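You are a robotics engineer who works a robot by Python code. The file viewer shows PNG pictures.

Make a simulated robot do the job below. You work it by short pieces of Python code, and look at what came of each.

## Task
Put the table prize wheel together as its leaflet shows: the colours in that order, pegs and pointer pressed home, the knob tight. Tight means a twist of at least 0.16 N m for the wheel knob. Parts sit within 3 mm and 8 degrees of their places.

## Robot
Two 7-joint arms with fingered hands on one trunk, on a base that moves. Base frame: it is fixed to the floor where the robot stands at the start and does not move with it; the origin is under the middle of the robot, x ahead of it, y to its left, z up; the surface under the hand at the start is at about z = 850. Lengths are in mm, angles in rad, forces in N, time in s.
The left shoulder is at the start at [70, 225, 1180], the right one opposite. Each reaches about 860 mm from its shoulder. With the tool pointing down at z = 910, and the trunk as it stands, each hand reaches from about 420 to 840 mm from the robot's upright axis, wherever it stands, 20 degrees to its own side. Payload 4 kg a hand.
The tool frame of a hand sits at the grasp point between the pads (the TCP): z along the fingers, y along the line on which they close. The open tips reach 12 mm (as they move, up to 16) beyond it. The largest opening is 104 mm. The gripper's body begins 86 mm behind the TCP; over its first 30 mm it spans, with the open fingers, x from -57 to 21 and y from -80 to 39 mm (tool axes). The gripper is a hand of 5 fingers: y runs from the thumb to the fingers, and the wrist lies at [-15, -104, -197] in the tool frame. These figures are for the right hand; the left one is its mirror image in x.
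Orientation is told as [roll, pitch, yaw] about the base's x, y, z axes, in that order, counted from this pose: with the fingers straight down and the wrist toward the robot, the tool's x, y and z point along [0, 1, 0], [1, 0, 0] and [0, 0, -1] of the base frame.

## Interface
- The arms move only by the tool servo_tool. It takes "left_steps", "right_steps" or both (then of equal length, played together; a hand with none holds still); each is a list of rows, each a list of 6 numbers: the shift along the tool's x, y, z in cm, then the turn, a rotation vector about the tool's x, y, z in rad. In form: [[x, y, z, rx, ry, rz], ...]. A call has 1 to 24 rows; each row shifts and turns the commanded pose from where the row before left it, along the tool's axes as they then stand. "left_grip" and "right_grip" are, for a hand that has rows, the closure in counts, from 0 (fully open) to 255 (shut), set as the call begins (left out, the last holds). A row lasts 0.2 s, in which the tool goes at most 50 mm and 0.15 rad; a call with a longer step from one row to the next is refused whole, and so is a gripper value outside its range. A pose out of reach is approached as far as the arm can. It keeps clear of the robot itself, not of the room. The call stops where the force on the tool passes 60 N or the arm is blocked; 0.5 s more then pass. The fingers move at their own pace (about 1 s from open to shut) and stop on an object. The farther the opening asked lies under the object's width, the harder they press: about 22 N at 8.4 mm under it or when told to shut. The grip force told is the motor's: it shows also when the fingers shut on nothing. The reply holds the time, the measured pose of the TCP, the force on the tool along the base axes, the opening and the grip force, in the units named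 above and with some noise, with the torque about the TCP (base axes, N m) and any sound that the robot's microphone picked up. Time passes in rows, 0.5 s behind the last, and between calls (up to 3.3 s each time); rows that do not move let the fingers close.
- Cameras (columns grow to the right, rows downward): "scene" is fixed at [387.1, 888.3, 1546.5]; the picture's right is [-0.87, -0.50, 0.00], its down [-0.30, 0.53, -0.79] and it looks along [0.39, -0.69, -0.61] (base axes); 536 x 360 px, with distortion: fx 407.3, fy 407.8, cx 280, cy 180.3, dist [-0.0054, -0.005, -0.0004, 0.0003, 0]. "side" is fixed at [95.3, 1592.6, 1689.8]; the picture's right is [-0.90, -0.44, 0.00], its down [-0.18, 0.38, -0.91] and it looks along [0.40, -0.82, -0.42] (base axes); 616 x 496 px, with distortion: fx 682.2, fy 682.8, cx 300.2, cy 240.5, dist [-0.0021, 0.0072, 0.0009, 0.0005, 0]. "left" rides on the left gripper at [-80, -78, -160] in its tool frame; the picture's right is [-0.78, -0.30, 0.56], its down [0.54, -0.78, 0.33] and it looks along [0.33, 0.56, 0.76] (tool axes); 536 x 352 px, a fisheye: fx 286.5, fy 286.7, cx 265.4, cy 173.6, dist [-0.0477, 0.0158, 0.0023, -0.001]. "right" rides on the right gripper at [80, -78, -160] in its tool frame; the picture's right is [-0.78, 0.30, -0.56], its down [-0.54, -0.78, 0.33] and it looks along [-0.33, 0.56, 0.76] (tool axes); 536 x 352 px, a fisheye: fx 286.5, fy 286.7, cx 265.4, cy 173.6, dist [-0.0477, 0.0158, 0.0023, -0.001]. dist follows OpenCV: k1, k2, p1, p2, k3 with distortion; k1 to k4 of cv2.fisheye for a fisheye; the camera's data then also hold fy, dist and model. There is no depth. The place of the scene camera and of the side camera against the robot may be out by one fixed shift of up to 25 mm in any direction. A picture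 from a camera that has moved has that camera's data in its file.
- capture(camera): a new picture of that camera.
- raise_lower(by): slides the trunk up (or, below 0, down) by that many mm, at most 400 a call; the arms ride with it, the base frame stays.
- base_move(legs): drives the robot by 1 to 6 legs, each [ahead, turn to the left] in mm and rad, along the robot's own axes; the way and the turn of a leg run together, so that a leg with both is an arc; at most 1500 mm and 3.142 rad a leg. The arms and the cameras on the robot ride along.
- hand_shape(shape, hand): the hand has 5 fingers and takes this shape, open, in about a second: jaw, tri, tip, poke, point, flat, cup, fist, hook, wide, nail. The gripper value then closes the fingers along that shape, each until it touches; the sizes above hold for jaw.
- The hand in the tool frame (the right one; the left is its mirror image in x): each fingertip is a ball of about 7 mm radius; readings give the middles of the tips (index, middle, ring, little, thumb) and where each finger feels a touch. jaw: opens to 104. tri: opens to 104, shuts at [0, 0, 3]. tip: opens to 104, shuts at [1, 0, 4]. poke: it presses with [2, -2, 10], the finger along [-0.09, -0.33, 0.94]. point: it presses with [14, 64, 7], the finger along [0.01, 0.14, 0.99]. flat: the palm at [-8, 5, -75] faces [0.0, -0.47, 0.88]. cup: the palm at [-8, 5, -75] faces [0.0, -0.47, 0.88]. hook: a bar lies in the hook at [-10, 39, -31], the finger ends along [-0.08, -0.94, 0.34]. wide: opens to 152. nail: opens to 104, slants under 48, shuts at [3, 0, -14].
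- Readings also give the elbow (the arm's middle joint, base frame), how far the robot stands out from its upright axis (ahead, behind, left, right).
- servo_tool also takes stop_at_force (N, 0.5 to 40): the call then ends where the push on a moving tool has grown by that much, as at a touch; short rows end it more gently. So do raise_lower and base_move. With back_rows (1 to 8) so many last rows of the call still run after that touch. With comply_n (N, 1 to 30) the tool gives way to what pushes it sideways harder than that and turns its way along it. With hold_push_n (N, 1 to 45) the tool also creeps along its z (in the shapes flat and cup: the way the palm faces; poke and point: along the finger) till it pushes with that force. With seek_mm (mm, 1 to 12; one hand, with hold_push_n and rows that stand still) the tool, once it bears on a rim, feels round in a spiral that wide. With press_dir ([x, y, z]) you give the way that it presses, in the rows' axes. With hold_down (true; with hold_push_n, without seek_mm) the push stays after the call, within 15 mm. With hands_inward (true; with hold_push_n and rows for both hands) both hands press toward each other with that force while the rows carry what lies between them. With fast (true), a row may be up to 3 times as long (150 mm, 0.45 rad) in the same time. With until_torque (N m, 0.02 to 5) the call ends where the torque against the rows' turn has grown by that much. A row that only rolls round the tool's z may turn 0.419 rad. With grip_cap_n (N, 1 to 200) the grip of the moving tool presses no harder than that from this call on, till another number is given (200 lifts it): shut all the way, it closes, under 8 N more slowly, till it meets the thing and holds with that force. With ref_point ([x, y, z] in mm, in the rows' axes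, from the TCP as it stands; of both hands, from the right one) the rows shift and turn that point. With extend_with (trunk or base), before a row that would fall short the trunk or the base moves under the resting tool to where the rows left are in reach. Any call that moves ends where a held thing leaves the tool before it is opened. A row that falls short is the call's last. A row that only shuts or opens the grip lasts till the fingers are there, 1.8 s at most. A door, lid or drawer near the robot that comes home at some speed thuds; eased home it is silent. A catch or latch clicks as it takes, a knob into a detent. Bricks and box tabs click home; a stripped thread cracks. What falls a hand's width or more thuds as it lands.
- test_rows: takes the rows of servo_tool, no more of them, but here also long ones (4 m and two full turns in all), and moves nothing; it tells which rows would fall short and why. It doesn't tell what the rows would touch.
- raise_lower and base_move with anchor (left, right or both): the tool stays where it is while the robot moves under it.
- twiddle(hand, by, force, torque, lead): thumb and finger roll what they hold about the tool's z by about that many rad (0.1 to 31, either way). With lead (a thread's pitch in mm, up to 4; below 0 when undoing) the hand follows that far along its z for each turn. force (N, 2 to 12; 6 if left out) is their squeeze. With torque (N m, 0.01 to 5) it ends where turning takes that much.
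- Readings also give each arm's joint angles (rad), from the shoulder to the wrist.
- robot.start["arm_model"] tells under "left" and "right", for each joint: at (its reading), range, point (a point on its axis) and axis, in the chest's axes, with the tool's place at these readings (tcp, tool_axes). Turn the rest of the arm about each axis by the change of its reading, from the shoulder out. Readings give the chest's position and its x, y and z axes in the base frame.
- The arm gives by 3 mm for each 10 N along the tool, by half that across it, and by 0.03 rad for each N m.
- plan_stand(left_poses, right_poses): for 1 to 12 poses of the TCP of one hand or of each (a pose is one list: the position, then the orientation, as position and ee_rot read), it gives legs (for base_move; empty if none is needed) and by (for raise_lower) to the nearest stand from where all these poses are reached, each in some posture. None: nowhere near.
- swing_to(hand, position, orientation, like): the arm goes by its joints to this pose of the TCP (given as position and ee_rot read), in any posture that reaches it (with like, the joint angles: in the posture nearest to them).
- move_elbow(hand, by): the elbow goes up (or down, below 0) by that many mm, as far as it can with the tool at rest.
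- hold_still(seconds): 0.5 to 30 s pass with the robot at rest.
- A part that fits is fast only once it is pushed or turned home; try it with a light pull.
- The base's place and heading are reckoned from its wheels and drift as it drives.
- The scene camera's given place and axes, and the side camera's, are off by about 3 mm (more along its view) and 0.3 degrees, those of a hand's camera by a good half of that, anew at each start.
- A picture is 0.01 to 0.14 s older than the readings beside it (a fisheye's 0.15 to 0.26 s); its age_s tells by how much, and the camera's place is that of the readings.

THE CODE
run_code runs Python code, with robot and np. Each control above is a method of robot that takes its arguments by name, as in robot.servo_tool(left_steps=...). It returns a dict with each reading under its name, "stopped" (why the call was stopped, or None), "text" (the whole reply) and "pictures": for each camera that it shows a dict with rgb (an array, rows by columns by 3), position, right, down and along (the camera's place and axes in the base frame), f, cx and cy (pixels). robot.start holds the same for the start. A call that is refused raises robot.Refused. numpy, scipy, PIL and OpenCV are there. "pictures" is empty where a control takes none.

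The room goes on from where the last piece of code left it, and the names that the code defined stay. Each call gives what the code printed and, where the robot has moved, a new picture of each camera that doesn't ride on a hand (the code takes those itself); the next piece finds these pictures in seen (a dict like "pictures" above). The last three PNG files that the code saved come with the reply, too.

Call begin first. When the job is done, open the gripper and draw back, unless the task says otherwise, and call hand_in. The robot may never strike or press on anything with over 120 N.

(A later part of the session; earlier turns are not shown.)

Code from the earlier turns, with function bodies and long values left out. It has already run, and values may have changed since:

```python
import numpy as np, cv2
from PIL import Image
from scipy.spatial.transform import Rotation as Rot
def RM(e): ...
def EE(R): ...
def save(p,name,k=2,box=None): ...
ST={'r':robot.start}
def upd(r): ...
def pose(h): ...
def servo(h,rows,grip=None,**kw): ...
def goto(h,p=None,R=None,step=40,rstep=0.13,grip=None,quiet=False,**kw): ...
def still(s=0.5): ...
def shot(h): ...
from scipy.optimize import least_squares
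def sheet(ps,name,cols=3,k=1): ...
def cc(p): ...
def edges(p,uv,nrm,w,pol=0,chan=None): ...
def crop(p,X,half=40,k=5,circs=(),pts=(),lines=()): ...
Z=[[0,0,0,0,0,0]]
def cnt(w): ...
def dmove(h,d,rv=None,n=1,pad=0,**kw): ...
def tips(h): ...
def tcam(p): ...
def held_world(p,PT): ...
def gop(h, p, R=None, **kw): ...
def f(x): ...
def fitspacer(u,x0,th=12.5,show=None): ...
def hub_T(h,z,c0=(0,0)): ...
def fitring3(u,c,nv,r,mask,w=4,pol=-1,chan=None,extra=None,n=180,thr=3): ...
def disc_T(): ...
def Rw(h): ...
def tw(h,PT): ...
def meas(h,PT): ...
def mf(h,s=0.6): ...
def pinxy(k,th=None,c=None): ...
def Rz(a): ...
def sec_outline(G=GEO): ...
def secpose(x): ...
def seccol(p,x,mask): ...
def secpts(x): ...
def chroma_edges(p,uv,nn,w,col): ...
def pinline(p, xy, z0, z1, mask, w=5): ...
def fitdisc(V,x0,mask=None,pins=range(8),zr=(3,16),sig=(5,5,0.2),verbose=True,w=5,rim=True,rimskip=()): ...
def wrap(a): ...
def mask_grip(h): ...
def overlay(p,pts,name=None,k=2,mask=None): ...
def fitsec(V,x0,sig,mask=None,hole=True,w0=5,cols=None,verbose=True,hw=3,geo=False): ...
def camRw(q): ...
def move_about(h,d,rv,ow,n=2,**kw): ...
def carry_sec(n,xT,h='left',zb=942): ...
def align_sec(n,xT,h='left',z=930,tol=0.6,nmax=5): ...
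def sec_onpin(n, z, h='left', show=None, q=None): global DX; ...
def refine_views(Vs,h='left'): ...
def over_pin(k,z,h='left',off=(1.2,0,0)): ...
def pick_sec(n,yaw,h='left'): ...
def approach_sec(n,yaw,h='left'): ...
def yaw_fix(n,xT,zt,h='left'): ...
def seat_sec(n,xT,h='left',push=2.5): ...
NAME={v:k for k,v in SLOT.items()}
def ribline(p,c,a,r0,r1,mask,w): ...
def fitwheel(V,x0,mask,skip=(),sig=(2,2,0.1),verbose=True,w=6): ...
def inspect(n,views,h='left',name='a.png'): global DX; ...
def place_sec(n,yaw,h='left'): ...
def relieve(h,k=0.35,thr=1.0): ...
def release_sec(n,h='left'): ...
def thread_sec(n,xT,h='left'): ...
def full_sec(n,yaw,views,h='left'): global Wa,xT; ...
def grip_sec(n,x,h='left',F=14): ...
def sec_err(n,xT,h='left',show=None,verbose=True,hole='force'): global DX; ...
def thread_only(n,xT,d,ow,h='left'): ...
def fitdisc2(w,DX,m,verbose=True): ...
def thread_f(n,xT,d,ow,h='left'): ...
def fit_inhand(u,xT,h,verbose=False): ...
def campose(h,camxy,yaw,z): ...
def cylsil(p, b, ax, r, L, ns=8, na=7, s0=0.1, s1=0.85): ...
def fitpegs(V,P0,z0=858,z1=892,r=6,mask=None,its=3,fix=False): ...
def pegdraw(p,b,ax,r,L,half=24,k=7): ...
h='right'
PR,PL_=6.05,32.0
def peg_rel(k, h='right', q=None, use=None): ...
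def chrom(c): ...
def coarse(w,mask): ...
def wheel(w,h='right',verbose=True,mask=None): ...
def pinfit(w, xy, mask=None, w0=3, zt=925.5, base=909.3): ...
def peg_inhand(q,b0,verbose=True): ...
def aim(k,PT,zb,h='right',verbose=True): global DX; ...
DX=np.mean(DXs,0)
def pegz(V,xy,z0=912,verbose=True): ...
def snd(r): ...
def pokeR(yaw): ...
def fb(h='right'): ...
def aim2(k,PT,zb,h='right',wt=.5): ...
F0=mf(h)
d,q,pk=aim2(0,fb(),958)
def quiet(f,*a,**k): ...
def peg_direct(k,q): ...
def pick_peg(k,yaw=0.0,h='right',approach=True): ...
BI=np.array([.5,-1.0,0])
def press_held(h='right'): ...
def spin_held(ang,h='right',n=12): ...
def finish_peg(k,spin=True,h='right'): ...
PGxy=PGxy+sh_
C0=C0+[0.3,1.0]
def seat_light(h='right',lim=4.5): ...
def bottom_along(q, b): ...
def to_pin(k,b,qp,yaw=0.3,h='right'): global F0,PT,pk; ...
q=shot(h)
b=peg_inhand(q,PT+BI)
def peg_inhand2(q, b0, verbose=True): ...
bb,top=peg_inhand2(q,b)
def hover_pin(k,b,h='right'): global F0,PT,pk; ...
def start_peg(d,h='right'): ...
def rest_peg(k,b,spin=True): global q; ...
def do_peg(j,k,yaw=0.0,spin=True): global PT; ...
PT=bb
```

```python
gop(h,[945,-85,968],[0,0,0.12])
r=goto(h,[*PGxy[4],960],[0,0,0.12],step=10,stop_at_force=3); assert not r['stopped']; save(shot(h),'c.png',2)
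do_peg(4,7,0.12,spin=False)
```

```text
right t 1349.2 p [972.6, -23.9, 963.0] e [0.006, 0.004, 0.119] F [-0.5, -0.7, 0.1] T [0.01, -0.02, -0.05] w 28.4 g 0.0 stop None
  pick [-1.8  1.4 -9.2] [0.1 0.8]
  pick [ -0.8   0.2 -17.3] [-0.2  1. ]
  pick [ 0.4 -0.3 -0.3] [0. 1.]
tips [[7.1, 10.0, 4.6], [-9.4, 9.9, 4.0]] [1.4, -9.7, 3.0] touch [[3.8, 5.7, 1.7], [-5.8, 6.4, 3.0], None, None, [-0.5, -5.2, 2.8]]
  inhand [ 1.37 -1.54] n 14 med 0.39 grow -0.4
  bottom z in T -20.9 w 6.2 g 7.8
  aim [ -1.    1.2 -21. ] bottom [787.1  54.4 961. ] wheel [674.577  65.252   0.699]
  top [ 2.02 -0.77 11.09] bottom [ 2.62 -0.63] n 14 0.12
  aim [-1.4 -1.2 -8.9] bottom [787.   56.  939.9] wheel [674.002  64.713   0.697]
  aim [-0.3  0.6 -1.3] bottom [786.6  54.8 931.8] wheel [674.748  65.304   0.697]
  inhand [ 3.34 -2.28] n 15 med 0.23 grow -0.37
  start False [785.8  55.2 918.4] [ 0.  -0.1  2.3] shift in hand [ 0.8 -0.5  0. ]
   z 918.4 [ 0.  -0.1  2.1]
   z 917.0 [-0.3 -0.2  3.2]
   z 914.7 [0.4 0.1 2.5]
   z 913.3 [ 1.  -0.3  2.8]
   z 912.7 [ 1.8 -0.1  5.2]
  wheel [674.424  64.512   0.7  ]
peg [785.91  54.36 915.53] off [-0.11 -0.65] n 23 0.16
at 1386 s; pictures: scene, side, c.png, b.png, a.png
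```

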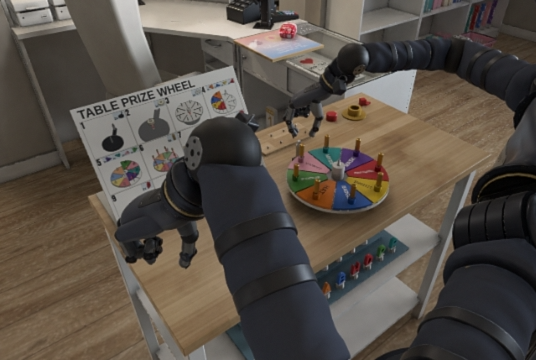

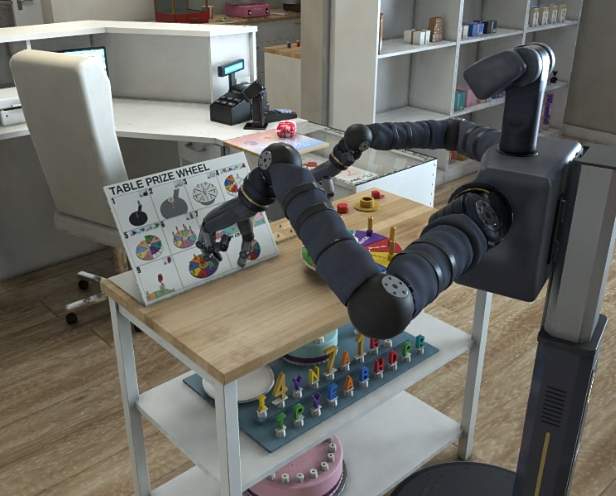

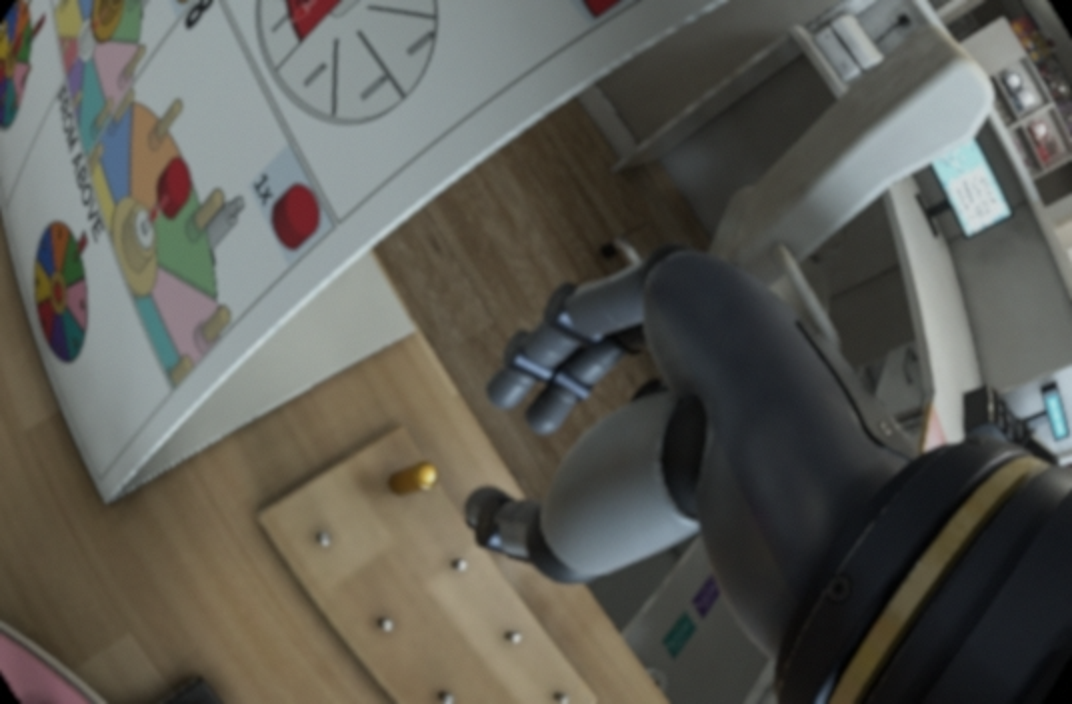

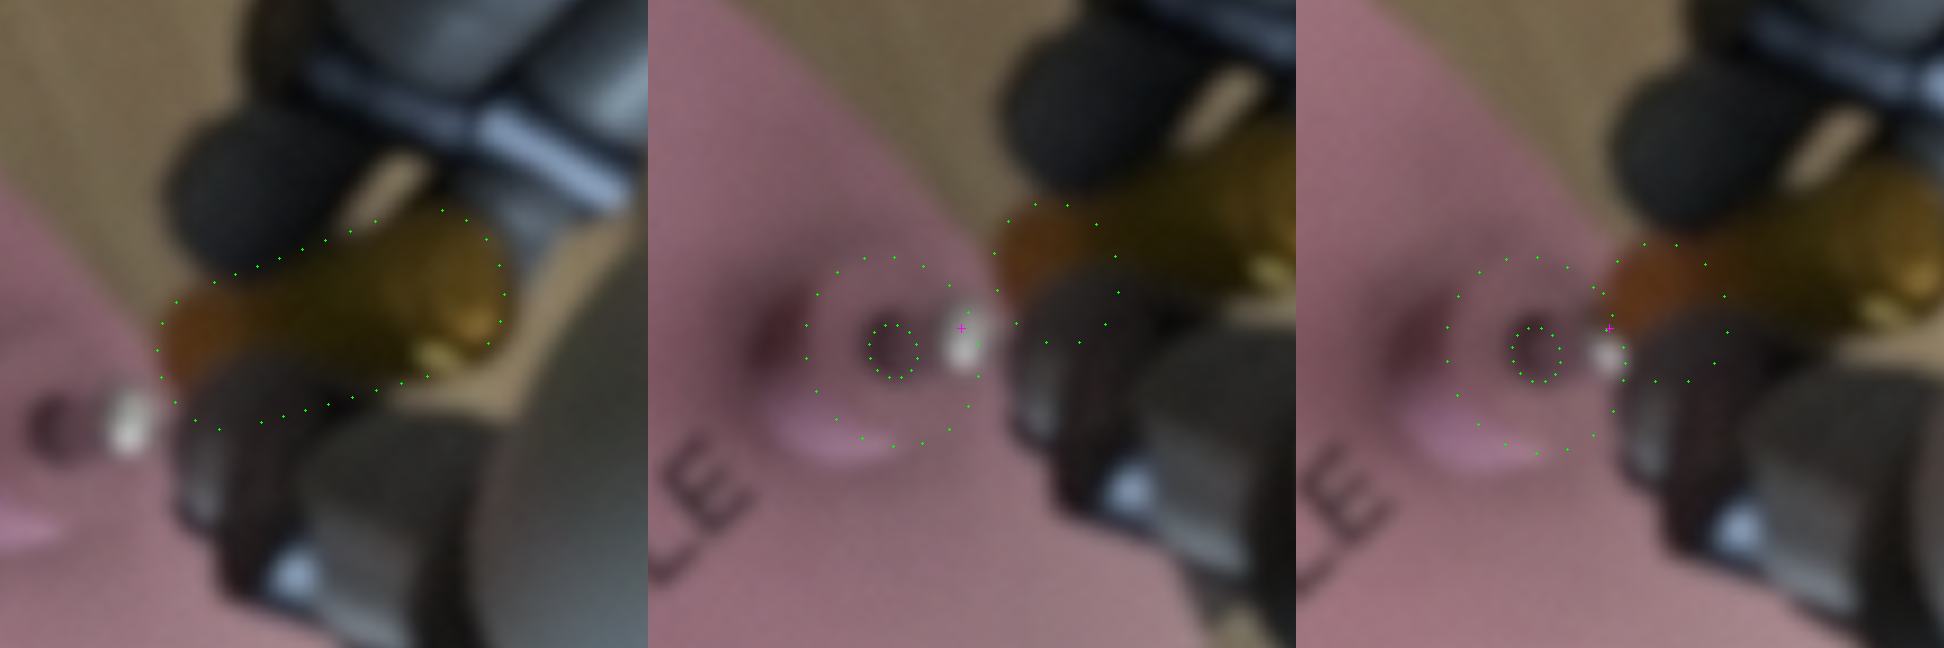

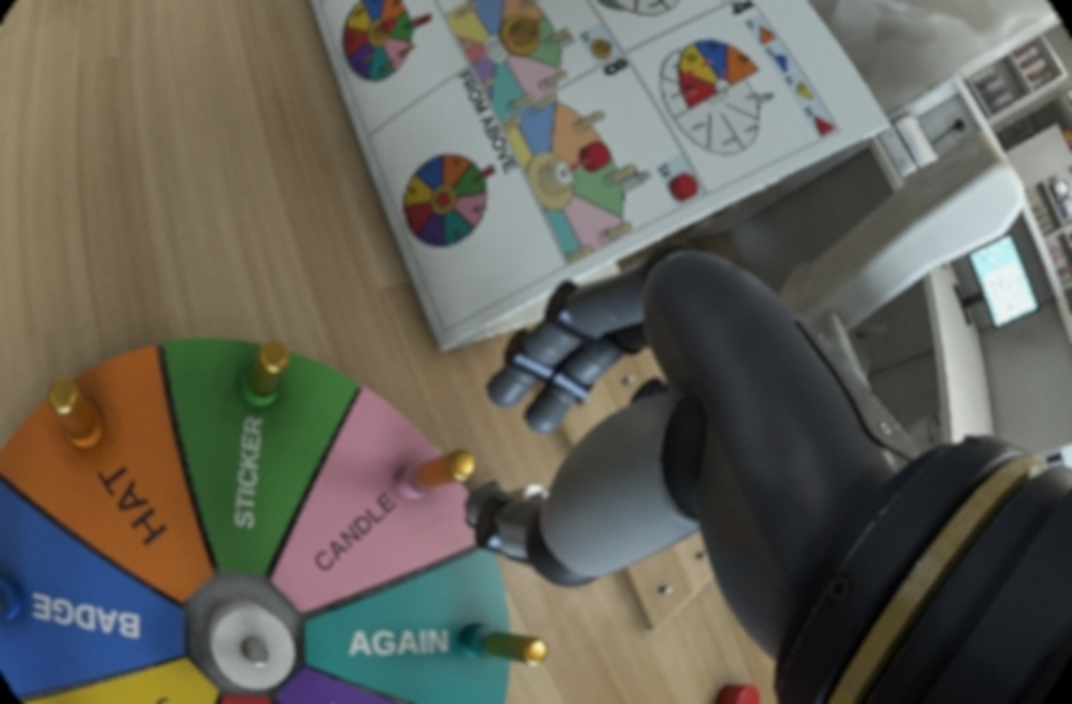

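```python
C0=np.array([674.3,64.2])
gop(h,[770,20,1020],[0,0,0.0]); servo(h,Z*2,cnt(40),grip_cap_n=22); upd(robot.hand_shape(shape='poke',hand=h)); still(1.5); print(ST['r']['right_fingertips'])
LOG={}
def press_peg(k,h='right',fmax=12.5):
    global F0,pk
    a=wrap(DX[2]+k*np.pi/4); pk=pinxy(k,DX[2],C0); R=pokeR(a)
    gop(h,[*pk,980],R)
    for zb in (968,963,963):
        d,q,pk=quiet(aim2,k,fb(),zb)
        if zb==963 and np.linalg.norm(d[:2])<.7 and abs(d[2])<2: break
        assert np.linalg.norm(d[:2])<30
        dmove(h,[d[0],d[1],0]); dmove(h,[0,0,d[2]],n=2,pad=1); still()
    F0=mf(h); d,q,pk=quiet(aim2,k,fb(),963)
    r=dmove(h,[d[0]*.6,d[1]*.6,-16],n=12,stop_at_force=2.5); assert r['stopped'],'no touch'
    L=[]; heard=[]
    for i in range(16):
        F=mf(h)-F0; heard+=[(i,l) for l in snd(ST['r'])]; z=np.mean([meas(h,fb())[2] for j in range(2)]); L.append((round(float(z),1),round(float(F[2]),1)))
        if (F[2]>fmax and z<951) or F[2]>24 or (i>1 and F[2]<1) or z<945: break
        r=dmove(h,[np.clip(F[0]*.2,-.4,.4),np.clip(F[1]*.2,-.4,.4),-1.4],n=2,pad=1); heard+=[(i,l) for l in snd(r)]
    print(NAME[k],L,heard,F.round(1),ST['r']['right_fingertips'][0]); LOG[k]=(L,heard)
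    assert F[2]>fmax,'slid off?'
    dmove(h,[0,0,(F[2]-4.5)*.33],pad=1); print('  eased',(mf(h)-F0).round(1))
def drag_next(k,to=-0.085,h='right'):
    q=shot(h); DX[2]=wheel(cc(q),verbose=False)[2]; ang=wrap(to-(DX[2]+(k+1)*np.pi/4)); spin_held(ang,n=14)
    dmove(h,[0,0,30],n=3,pad=1); still(); q=shot(h); dx=wheel(cc(q),verbose=False); DX[2]=dx[2]; print('  wheel',dx.round(3)); return q
press_peg(7); q=drag_next(7); save(q,'a.png',2)
```

```text
[[2.9, -0.4, 2.0], [-9.1, -4.3, -47.6], [-25.2, -7.8, -54.6], [-37.5, -7.7, -62.4], [6.3, -2.7, -40.9]]
pink [(957.8, 2.4), (957.3, 2.5), (956.4, 3.9), (955.2, 6.0), (955.5, 6.3), (955.1, 7.8), (954.1, 8.7), (952.2, 6.8), (949.3, 6.8), (949.1, 8.2), (949.0, 10.5), (948.8, 12.9)] [(6, 'heard: snap')] [ 6.2 -0.6 12.9] [3.0, -2.9, 2.2]
  eased [ 6.2 -0.4  9.4]
  spun None [3.6, -3.0, 11.4]
  wheel [676.239  64.071  -0.086]
at 1425 s; pictures: scene, side, a.png
```

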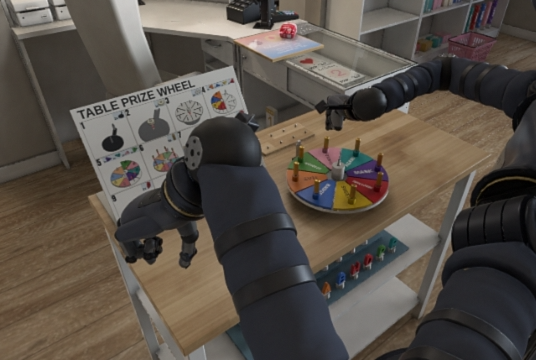

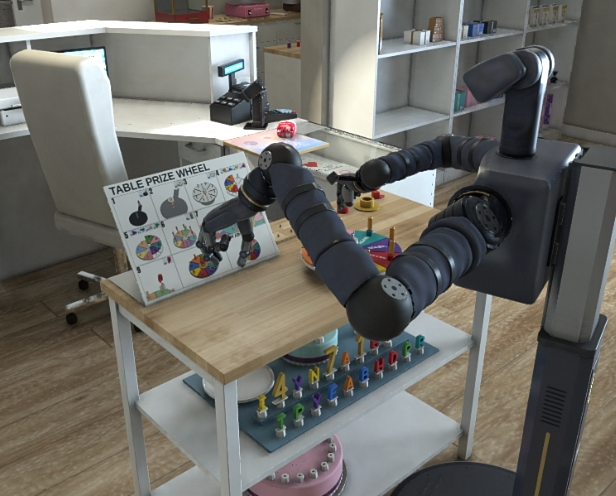

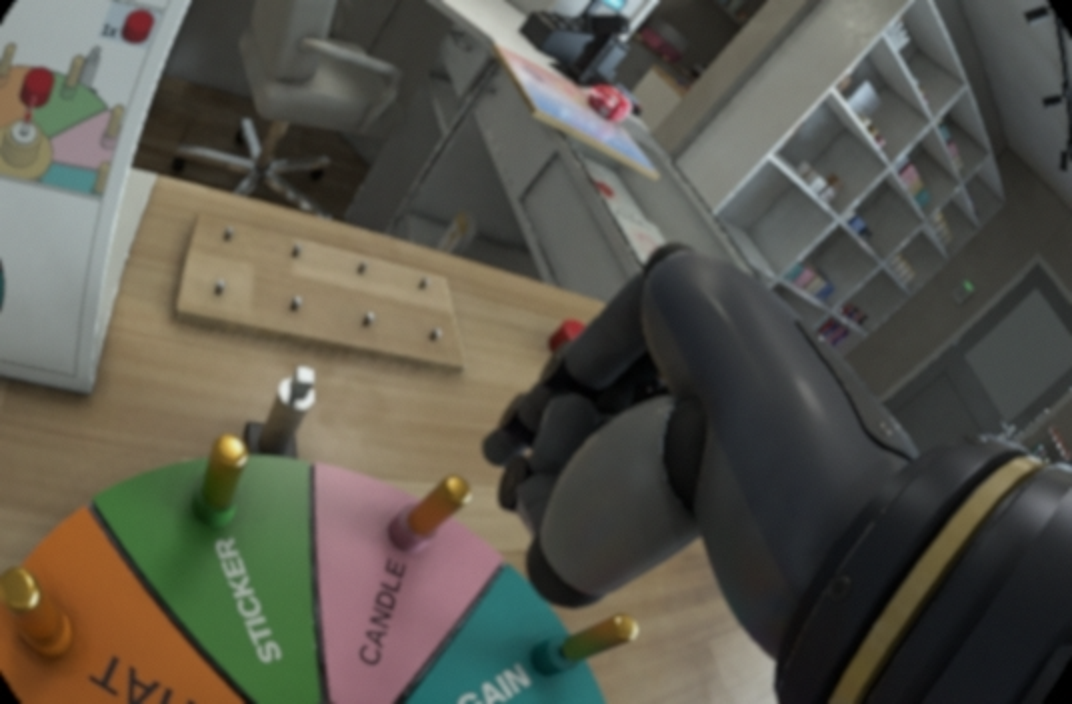

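```python
def pokeR(yaw,extra=0.05):
    R=RM([0,0,yaw]); f=R@np.array([-.09,-.33-extra,.94]); f/=np.linalg.norm(f); ax=np.cross(f,[0,0,-1.]); a=np.arcsin(np.linalg.norm(ax))
    return Rot.from_rotvec(ax/np.linalg.norm(ax)*a).as_matrix()@R
def press_peg(k,h='right',fmax=12.0):
    global F0,pk
    a=wrap(DX[2]+k*np.pi/4); pk=pinxy(k,DX[2],C0); R=pokeR(a); er=np.array([np.cos(a),np.sin(a),0])
    gop(h,[*pk,980],R)
    for zb in (968,963,963):
        d,q,pk=quiet(aim2,k,fb(),zb)
        if zb==963 and np.linalg.norm(d[:2])<.7 and abs(d[2])<2: break
        assert np.linalg.norm(d[:2])<30
        dmove(h,[d[0],d[1],0]); dmove(h,[0,0,d[2]],n=2,pad=1); still()
    F0=mf(h); d,q,pk=quiet(aim2,k,fb(),963)
    r=dmove(h,[d[0]*.6,d[1]*.6,-16],n=12,stop_at_force=2.5); assert r['stopped'],'no touch'
    L=[]; heard=[]
    for i in range(18):
        F=mf(h)-F0; heard+=[(i,l) for l in snd(ST['r'])]; z=np.mean([meas(h,fb())[2] for j in range(2)]); L.append((round(float(z),1),round(float(F[2]),1),round(float(F@er),1),ST['r'][h+'_fingertips'][0][1]))
        if (F[2]>fmax and z<951) or F[2]>24 or (i>1 and F[2]<1) or z<945: break
        s=np.clip(F@er*.25,-.8,.8)*er
        r=dmove(h,[s[0],s[1],-1.4],n=2,pad=1); heard+=[(i,l) for l in snd(r)]
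    print(NAME[k],L,heard); LOG[k]=(L,heard)
    assert F[2]>fmax,'slid off?'
    dmove(h,[0,0,(F[2]-4.5)*.36],pad=1); print('  eased',(mf(h)-F0).round(1))
press_peg(0); q=drag_next(0); press_peg(1); q=drag_next(1); save(q,'a.png',2)
```

```text
green [(951.0, 1.4, -0.5, -1.2), (950.9, 2.0, -0.4, 1.1), (950.2, 3.5, 0.8, -0.8), (949.6, 4.8, -0.5, -0.3), (949.4, 5.1, -0.1, 1.1), (949.1, 7.8, 1.0, 1.1), (949.9, 9.9, 2.9, -1.5), (948.8, 12.6, 4.8, -2.7)] []
  eased [ 6.1 -0.7  8.4]
  spun None [4.4, -4.0, 10.3]
  wheel [675.653  63.311  -0.87 ]
orange [(957.4, 1.6, 0.5, 0.4), (956.1, 2.8, 0.7, -0.3), (956.4, 4.4, 0.4, 1.4), (955.8, 5.6, 0.4, 1.4), (953.9, 5.6, -0.2, 2.7), (953.6, 6.6, 0.1, 2.7), (953.8, 8.2, 0.0, 3.8), (953.0, 7.8, 0.4, 2.6), (949.7, 7.0, -0.4, 3.1), (949.2, 6.8, -0.1, 3.1), (948.0, 9.6, -0.5, 1.5), (948.3, 11.1, -0.8, 1.5), (948.3, 13.2, -0.8, 3.0)] [(7, 'heard: snap')]
  eased [-0.6  0.5  8.6]
  spun None [1.0, 1.4, 8.8]
  wheel [675.096  62.903  -1.64 ]
at 1489 s; pictures: scene, side, a.png
```

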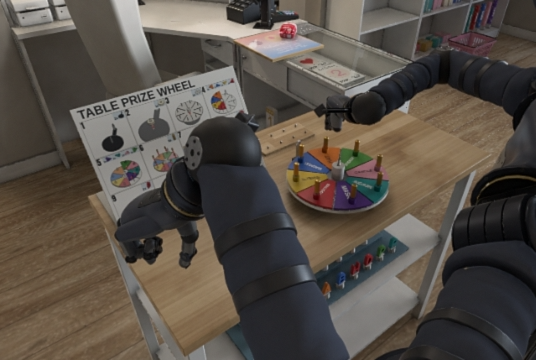

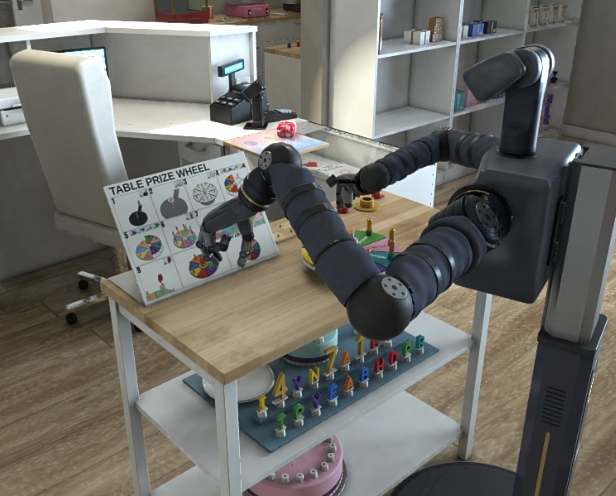

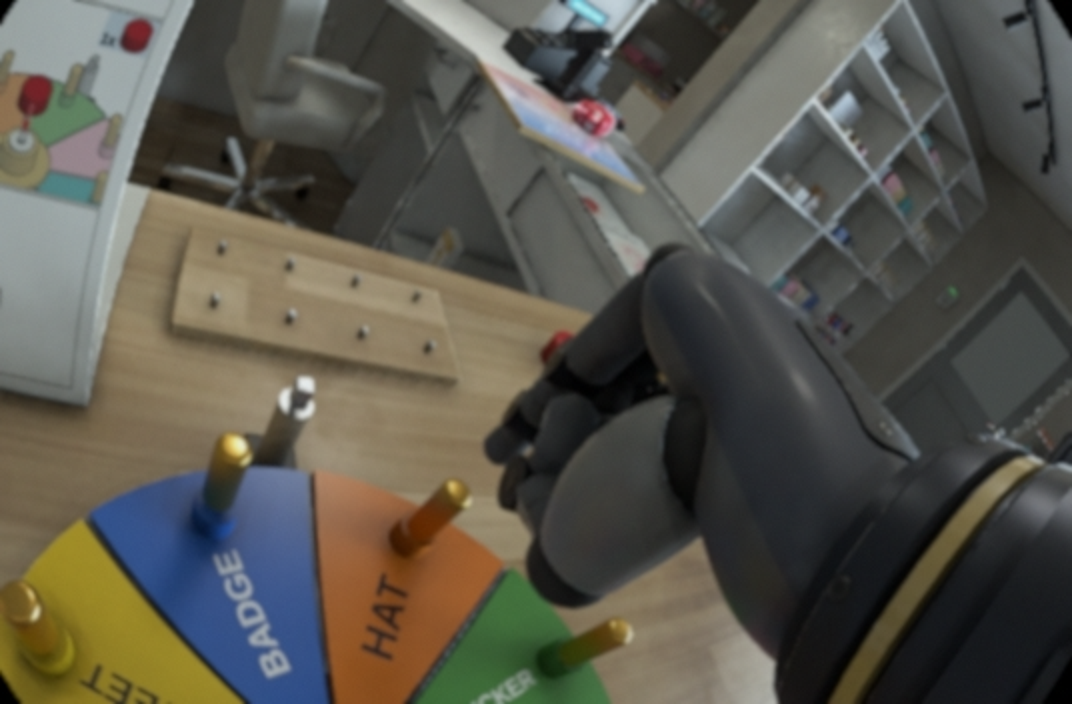

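```python
def press_peg(k,h='right',fmax=12.0):
    global F0,pk
    a=wrap(DX[2]+k*np.pi/4); pk=pinxy(k,DX[2],C0); R=pokeR(a); er=np.array([np.cos(a),np.sin(a),0])
    gop(h,[*pk,980],R)
    for zb in (968,963,963):
        d,q,pk=quiet(aim2,k,fb(),zb)
        if zb==963 and np.linalg.norm(d[:2])<.7 and abs(d[2])<2: break
        assert np.linalg.norm(d[:2])<30
        dmove(h,[d[0],d[1],0]); dmove(h,[0,0,d[2]],n=2,pad=1); still()
    F0=mf(h); d,q,pk=quiet(aim2,k,fb(),963)
    r=dmove(h,[d[0]*.6,d[1]*.6,-16],n=12,stop_at_force=2.5); assert r['stopped'],'no touch'
    L=[]; heard=[]
    for i in range(18):
        F=mf(h)-F0; heard+=[(i,l) for l in snd(ST['r'])]; z=np.mean([meas(h,fb())[2] for j in range(2)]); fy=ST['r'][h+'_fingertips'][0][1]; L.append((round(float(z),1),round(float(F[2]),1),round(float(F@er),1),fy))
        if (F[2]>fmax and z<951) or F[2]>24 or (i>1 and F[2]<1) or z<945: break
        s=er*(-.7 if (fy<.8 and F[2]>3) else 0)
        r=dmove(h,[s[0],s[1],-1.4],n=2,pad=1); heard+=[(i,l) for l in snd(r)]
    print(NAME[k],L,heard); LOG[k]=(L,heard)
    assert F[2]>fmax,'slid off?'
    dmove(h,[0,0,(F[2]-4.5)*.55],pad=1); print('  eased',(mf(h)-F0).round(1))
for k in (2,3,4): press_peg(k); q=drag_next(k)
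save(q,'a.png',2)
```

```text
blue [(958.6, 2.0, 1.4, -0.8), (957.6, 4.1, 3.6, -3.6), (957.3, 4.9, 4.1, -1.5), (957.4, 6.8, 3.8, -1.0), (954.2, 7.4, 6.1, -4.4), (956.6, 9.0, 6.1, -1.8), (956.3, 12.3, 7.2, -1.8), (954.4, 13.3, 6.9, 0.4), (954.2, 13.0, 6.3, 0.0), (954.0, 14.5, 6.5, 0.0), (953.3, 16.4, 6.4, 0.0), (954.8, 19.3, 6.7, 1.4), (953.8, 20.7, 6.9, 1.4), (955.3, 22.4, 6.8, 2.5), (954.2, 23.8, 5.7, 0.5), (953.5, 25.3, 6.5, 1.7)] []
  eased [ 8.  -0.2  9.5]
  spun None [4.4, -3.4, 11.6]
  wheel [674.075  62.92   -2.438]
yellow [(957.5, 0.9, -0.1, 0.6), (955.2, 1.4, 0.2, 2.7), (954.6, 3.4, 0.9, -0.7), (954.5, 4.3, 1.1, -0.7), (955.5, 5.8, -0.1, 2.7), (954.7, 6.0, -0.4, 3.3), (953.0, 7.6, -0.3, 2.6), (952.6, 8.6, -0.5, 2.6), (949.6, 6.3, -0.0, 2.6), (948.8, 6.7, -0.0, 2.6), (948.9, 7.6, -0.2, 3.6), (948.4, 11.0, 0.1, 3.4), (948.8, 12.0, 0.0, 3.4), (948.7, 13.6, -0.6, 3.4)] [(7, 'heard: snap')]
  eased [0.3 0.3 7.2]
  spun None [1.7, -1.4, 7.1]
  wheel [674.829  64.072   3.069]
red [(956.6, 1.6, -0.3, 1.6), (957.3, 2.5, 0.1, 1.2), (956.5, 4.2, -0.1, 0.9), (956.5, 3.7, -0.0, 0.9), (955.8, 5.9, 1.6, -0.6), (955.1, 6.8, 4.5, -2.2), (955.3, 8.1, 5.3, -2.5), (955.2, 11.3, 5.9, -2.5), (953.5, 12.6, 5.8, -1.7), (955.1, 13.7, 5.6, -0.2), (953.9, 15.8, 5.8, -0.9), (954.6, 18.4, 5.4, 0.3), (952.1, 18.6, 5.8, 1.6), (950.6, 18.9, 6.3, 0.8)] []
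  eased [-2.3  0.5 -0.3]
  spun None [-2.6, 2.3, 1.8]
  wheel [675.192  63.346   2.259]
at 1605 s; pictures: scene, side, a.png
```

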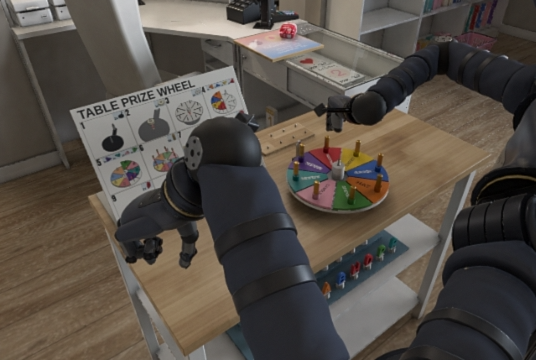

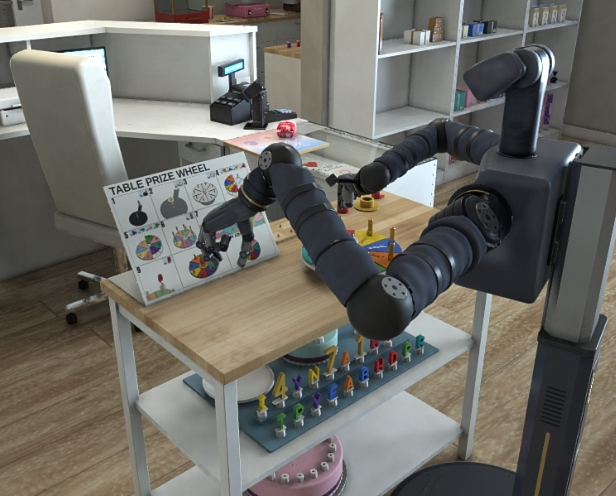

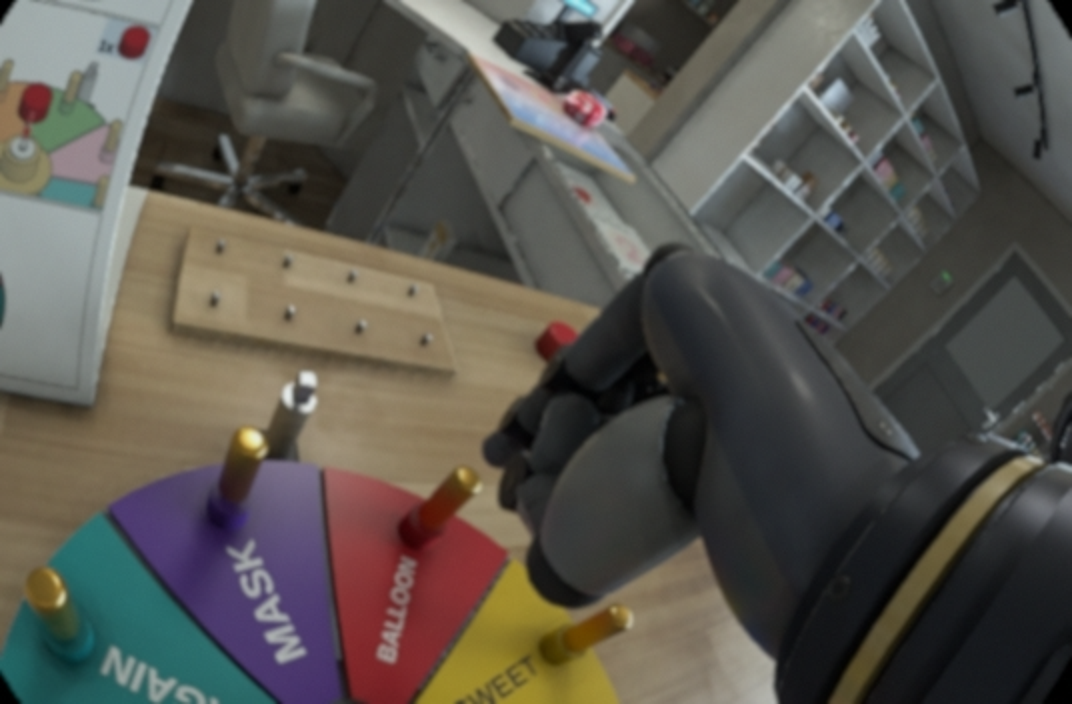

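```python
def press_peg(k,h='right',fmax=12.0,extra=0.2):
    global F0,pk
    a=wrap(DX[2]+k*np.pi/4); pk=pinxy(k,DX[2],C0); R=pokeR(a,extra); er=np.array([np.cos(a),np.sin(a),0])
    gop(h,[*pk,980],R)
    for zb in (968,963,963):
        d,q,pk=quiet(aim2,k,fb(),zb)
        if zb==963 and np.linalg.norm(d[:2])<.7 and abs(d[2])<2: break
        assert np.linalg.norm(d[:2])<30
        dmove(h,[d[0],d[1],0]); dmove(h,[0,0,d[2]],n=2,pad=1); still()
    F0=mf(h); d,q,pk=quiet(aim2,k,fb(),963)
    r=dmove(h,[d[0]*.6,d[1]*.6,-16],n=12,stop_at_force=2.5); assert r['stopped'],'no touch'
    L=[]; heard=[]; good=False
    for i in range(18):
        F=mf(h)-F0; heard+=[(i,l) for l in snd(ST['r'])]; z=np.mean([meas(h,fb())[2] for j in range(2)]); fy=ST['r'][h+'_fingertips'][0][1]; L.append((round(float(z),1),round(float(F[2]),1),round(float(F@er),1),fy))
        if F[2]>fmax and z<950.5: good=True; break
        if F[2]>16 or (i>1 and F[2]<1) or z<945 or (abs(F@er)>3 and z>951): break
        s=er*(-.8 if (fy<1.5) else 0)
        r=dmove(h,[s[0],s[1],-1.4],n=2,pad=1); heard+=[(i,l) for l in snd(r)]
    print(NAME[k],good,L,heard); LOG[k]=(good,L,heard); qq=shot(h)
    if good: dmove(h,[0,0,(F[2]-4.5)*.55],pad=1); print('  eased',(mf(h)-F0).round(1))
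    else: dmove(h,[0,0,28],n=3,pad=1); still()
    return good,qq
g,qq=press_peg(4); Image.fromarray(crop(cc(qq),[*pk,935],45,8,circs=[[*pk,909.3,9],[*pk,942.5,5.6]])).save('a.png')
```

```text
red True [(954.4, 0.6, -0.2, 0.1), (954.0, 2.0, -0.8, 2.2), (952.5, 4.4, 0.9, -1.4), (952.8, 4.9, 0.9, 0.5), (950.8, 5.5, 0.3, 1.4), (951.2, 6.2, -0.1, 3.0), (949.2, 7.2, 0.0, 3.0), (949.0, 8.6, 0.1, 3.0), (949.6, 11.1, -0.5, 3.4), (948.6, 13.0, -0.2, 3.1)] [(4, 'heard: snap')]
  eased [ 0.4 -0.7  6.3]
at 1628 s; pictures: scene, side, a.png
```

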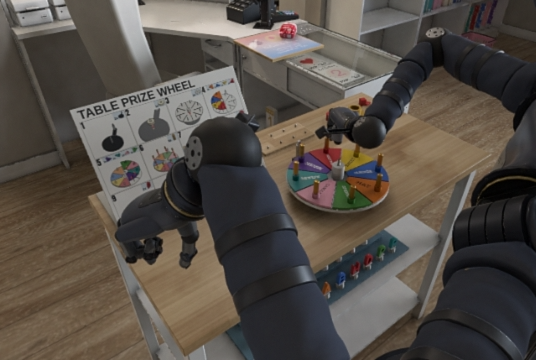

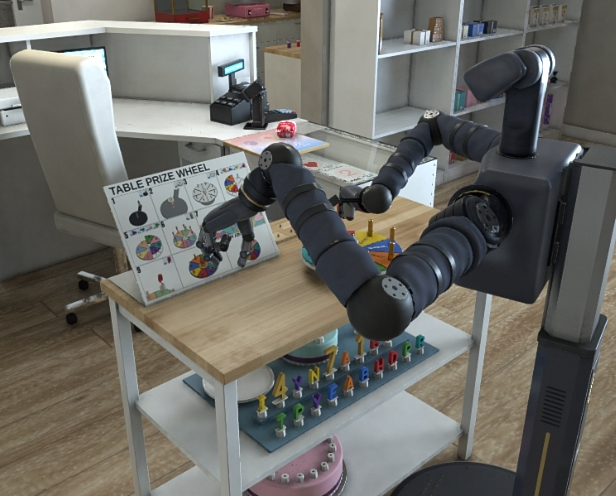

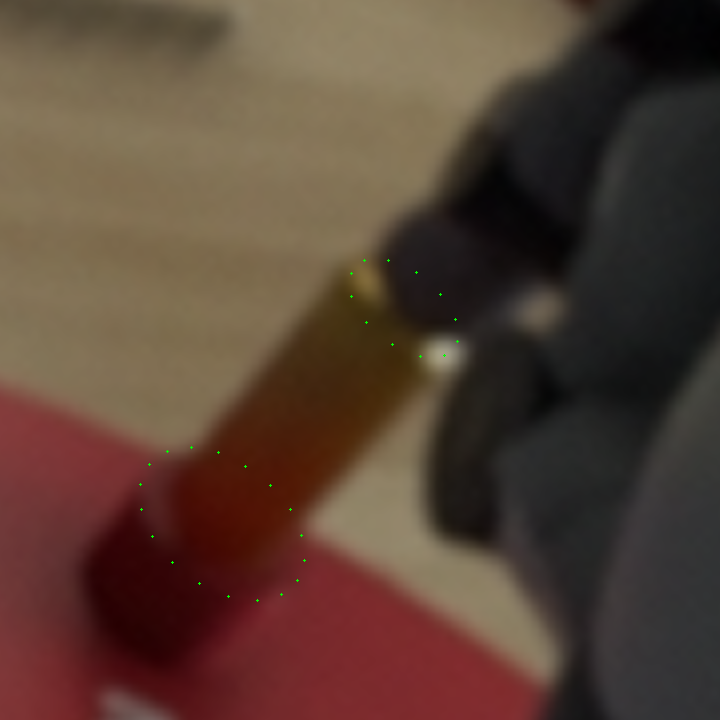

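```python
dmove(h,[0,0,30],n=3,pad=1); still()
def press_turn(k):
    global q
    for tr in range(3):
        g,qq=press_peg(k)
        if g: break
    assert g; q=drag_next(k)
for k in (5,6): press_turn(k)
save(q,'a.png',2)
```

```text
purple True [(957.0, 1.6, 0.9, 0.2), (957.0, 2.1, 0.2, 1.0), (955.5, 3.6, 0.2, 3.6), (956.6, 4.3, 0.1, 3.5), (955.7, 5.9, 0.1, 2.9), (953.4, 7.2, 0.2, 3.0), (953.5, 8.2, 0.4, 3.0), (951.5, 6.5, -0.0, 3.0), (948.8, 6.3, -0.7, 3.0), (948.7, 7.3, 0.0, 2.2), (948.0, 8.4, -0.3, 3.3), (947.6, 11.6, -1.3, 3.3), (947.3, 12.6, -1.4, 3.3)] [(6, 'heard: snap')]
  eased [ 0.2 -0.1  7.2]
  spun None [0.3, 1.4, 8.5]
  wheel [675.037  63.17    1.493]
teal False [(957.7, 1.8, 0.3, 1.0), (956.7, 2.5, 0.5, -0.5), (956.2, 4.4, 1.9, -3.1), (955.3, 5.4, 1.2, -0.4), (955.3, 5.7, 0.8, 1.2), (955.7, 8.1, 4.7, -1.0)] []
teal True [(956.4, 2.7, 0.8, -1.7), (955.0, 3.2, -0.0, 1.1), (954.8, 4.7, 0.4, 2.6), (954.2, 6.1, -0.1, 2.6), (954.4, 7.3, 0.2, 2.6), (954.1, 8.6, 0.2, 4.4), (951.0, 7.3, -0.1, 3.4), (950.0, 6.2, -0.2, 3.5), (949.4, 9.0, 1.4, 2.1), (949.3, 10.4, 2.4, 1.2), (947.3, 12.1, 2.3, 2.2)] [(5, 'heard: snap')]
  eased [ 3.7 -0.7  8.6]
  spun None [4.8, -3.9, 8.6]
  wheel [674.828  63.659   0.721]
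at 1714 s; pictures: scene, side, a.png
```

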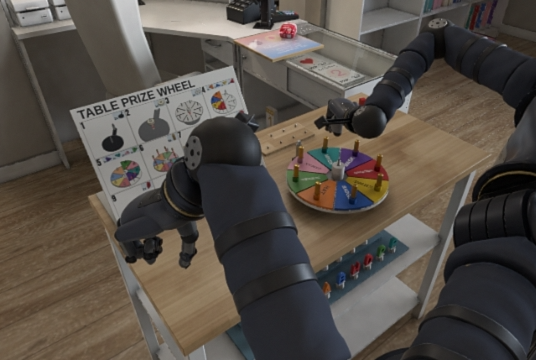

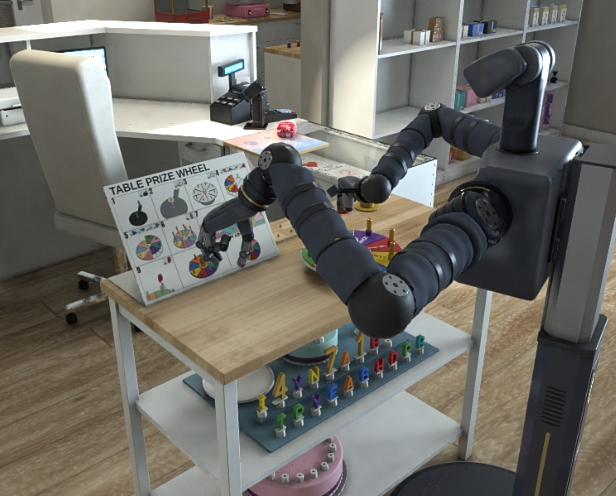

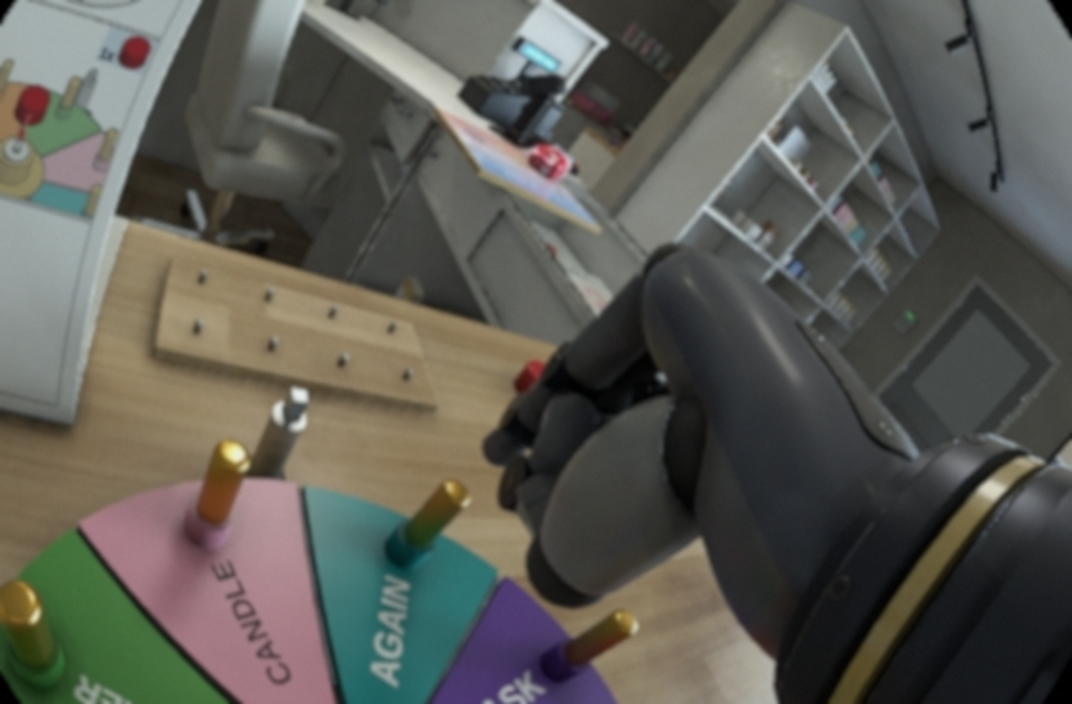

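```python
for k in (7,0,1): press_turn(k)
for tr in range(3):
    g,qq=press_peg(2)
    if g: break
Image.fromarray(crop(cc(qq),[*pk,935],45,8,circs=[[*pk,909.3,9],[*pk,942.5,5.6]])).save('a.png')
```

```text
pink True [(951.7, 1.7, 0.4, 1.6), (951.3, 2.9, 0.9, 0.1), (950.3, 4.2, 0.0, 1.5), (949.9, 5.5, 1.3, 0.9), (948.1, 7.0, 1.5, -0.1), (949.4, 7.0, 1.9, 0.7), (949.8, 8.9, -0.0, 2.8), (949.1, 9.0, -0.1, 4.5), (949.3, 13.7, 3.6, 0.1)] []
  eased [ 3.6 -0.4  7. ]
  spun None [-0.7, 1.7, 6.7]
  wheel [675.509  63.425  -0.081]
green True [(952.3, 1.9, 1.2, 0.2), (951.1, 2.0, -0.0, 1.2), (950.6, 2.8, 1.6, -1.0), (949.3, 4.7, 0.4, 2.3), (948.9, 5.4, -0.5, 2.5), (948.3, 7.2, -1.3, 2.5), (948.1, 8.8, -1.3, 2.5), (948.3, 10.7, -1.8, 2.5), (948.0, 12.1, -1.6, 2.5)] []
  eased [-0.4 -0.   7. ]
  spun None [0.7, 0.8, 8.7]
  wheel [675.86   62.125  -0.858]
orange True [(950.9, 1.5, 0.3, 0.6), (950.8, 3.7, 0.1, 0.9), (949.2, 4.8, 1.8, -0.5), (950.0, 5.5, 0.9, 1.8), (949.1, 6.1, -1.2, 2.5), (948.2, 8.0, -1.3, 2.5), (948.7, 9.6, -1.6, 2.5), (948.4, 11.4, -1.3, 2.5), (948.7, 14.2, -2.6, 3.4)] []
  eased [-1.  -0.1  6.6]
  spun None [-0.2, 1.3, 7.5]
  wheel [676.013  62.469  -1.644]
blue True [(956.5, 1.5, 0.4, 0.3), (955.6, 2.2, 0.1, 0.3), (955.7, 2.7, -0.1, 1.3), (956.1, 5.8, 0.9, 1.8), (955.4, 7.5, 0.8, 1.8), (954.9, 8.0, 1.0, 1.8), (952.0, 8.4, 1.2, 0.5), (950.9, 7.8, 0.8, 0.7), (948.9, 8.5, 3.4, -0.4), (949.0, 11.8, 4.5, -0.4), (950.3, 10.9, 1.1, 4.4), (950.5, 12.3, 2.0, 4.4), (950.5, 14.4, 1.7, 4.4), (950.5, 14.8, 1.4, 4.4)] [(6, 'heard: snap')]
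  eased [ 2.2 -0.6  8.4]
at 1828 s; pictures: scene, side, a.png
```

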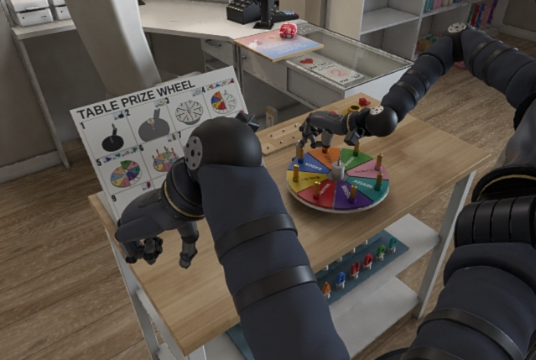

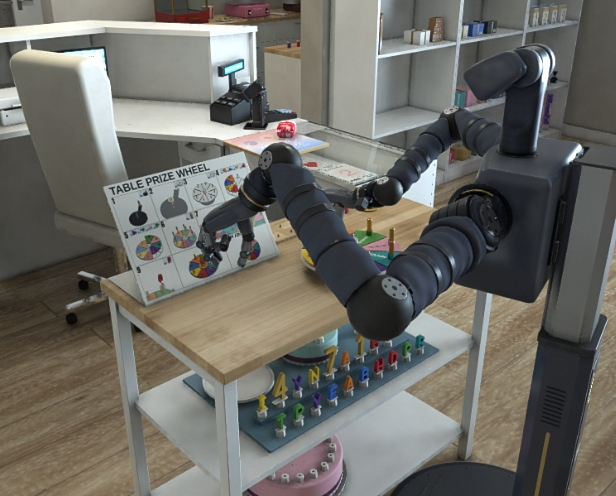

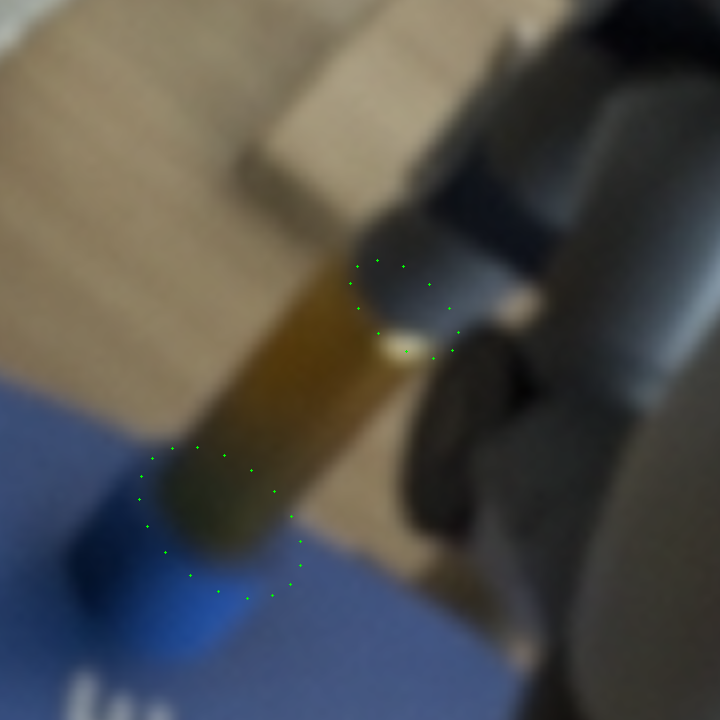

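```python
dmove(h,[0,0,30],n=3,pad=1); still(); q=shot(h); DX[2]=wheel(cc(q))[2]
for tr in range(2):
    g,qq=press_peg(2)
    if g: break
Image.fromarray(crop(cc(qq),[*pk,935],45,8,circs=[[*pk,909.3,9],[*pk,942.5,5.6]])).save('a.png')
```

```text
wheel [675.0045  62.3171  -1.6413] rim 0 pins [] ribs [] sec [(1, 23, 0.44), (2, 48, 0.53), (3, 48, 0.32), (4, 20, 0.41)]
blue False [(950.9, 1.9, 1.1, 1.2), (951.4, 2.9, 0.6, 1.8), (950.2, 4.0, 0.9, 0.8), (950.1, 5.4, 2.9, 0.4), (944.3, 0.7, -0.2, -6.0)] []
blue True [(952.0, 0.8, 0.5, 0.4), (951.3, 2.3, 0.1, 1.0), (950.8, 3.3, 1.1, 1.3), (950.0, 4.8, 1.2, -0.2), (950.0, 5.0, 1.5, 0.7), (948.6, 8.0, 1.6, 2.0), (948.5, 9.4, 1.8, 2.0), (948.7, 11.1, 3.2, 1.2), (950.6, 12.8, 4.5, 2.2), (948.1, 14.4, 5.8, -1.7)] []
  eased [ 4.8 -0.4  8.8]
at 1870 s; pictures: scene, side, a.png
```

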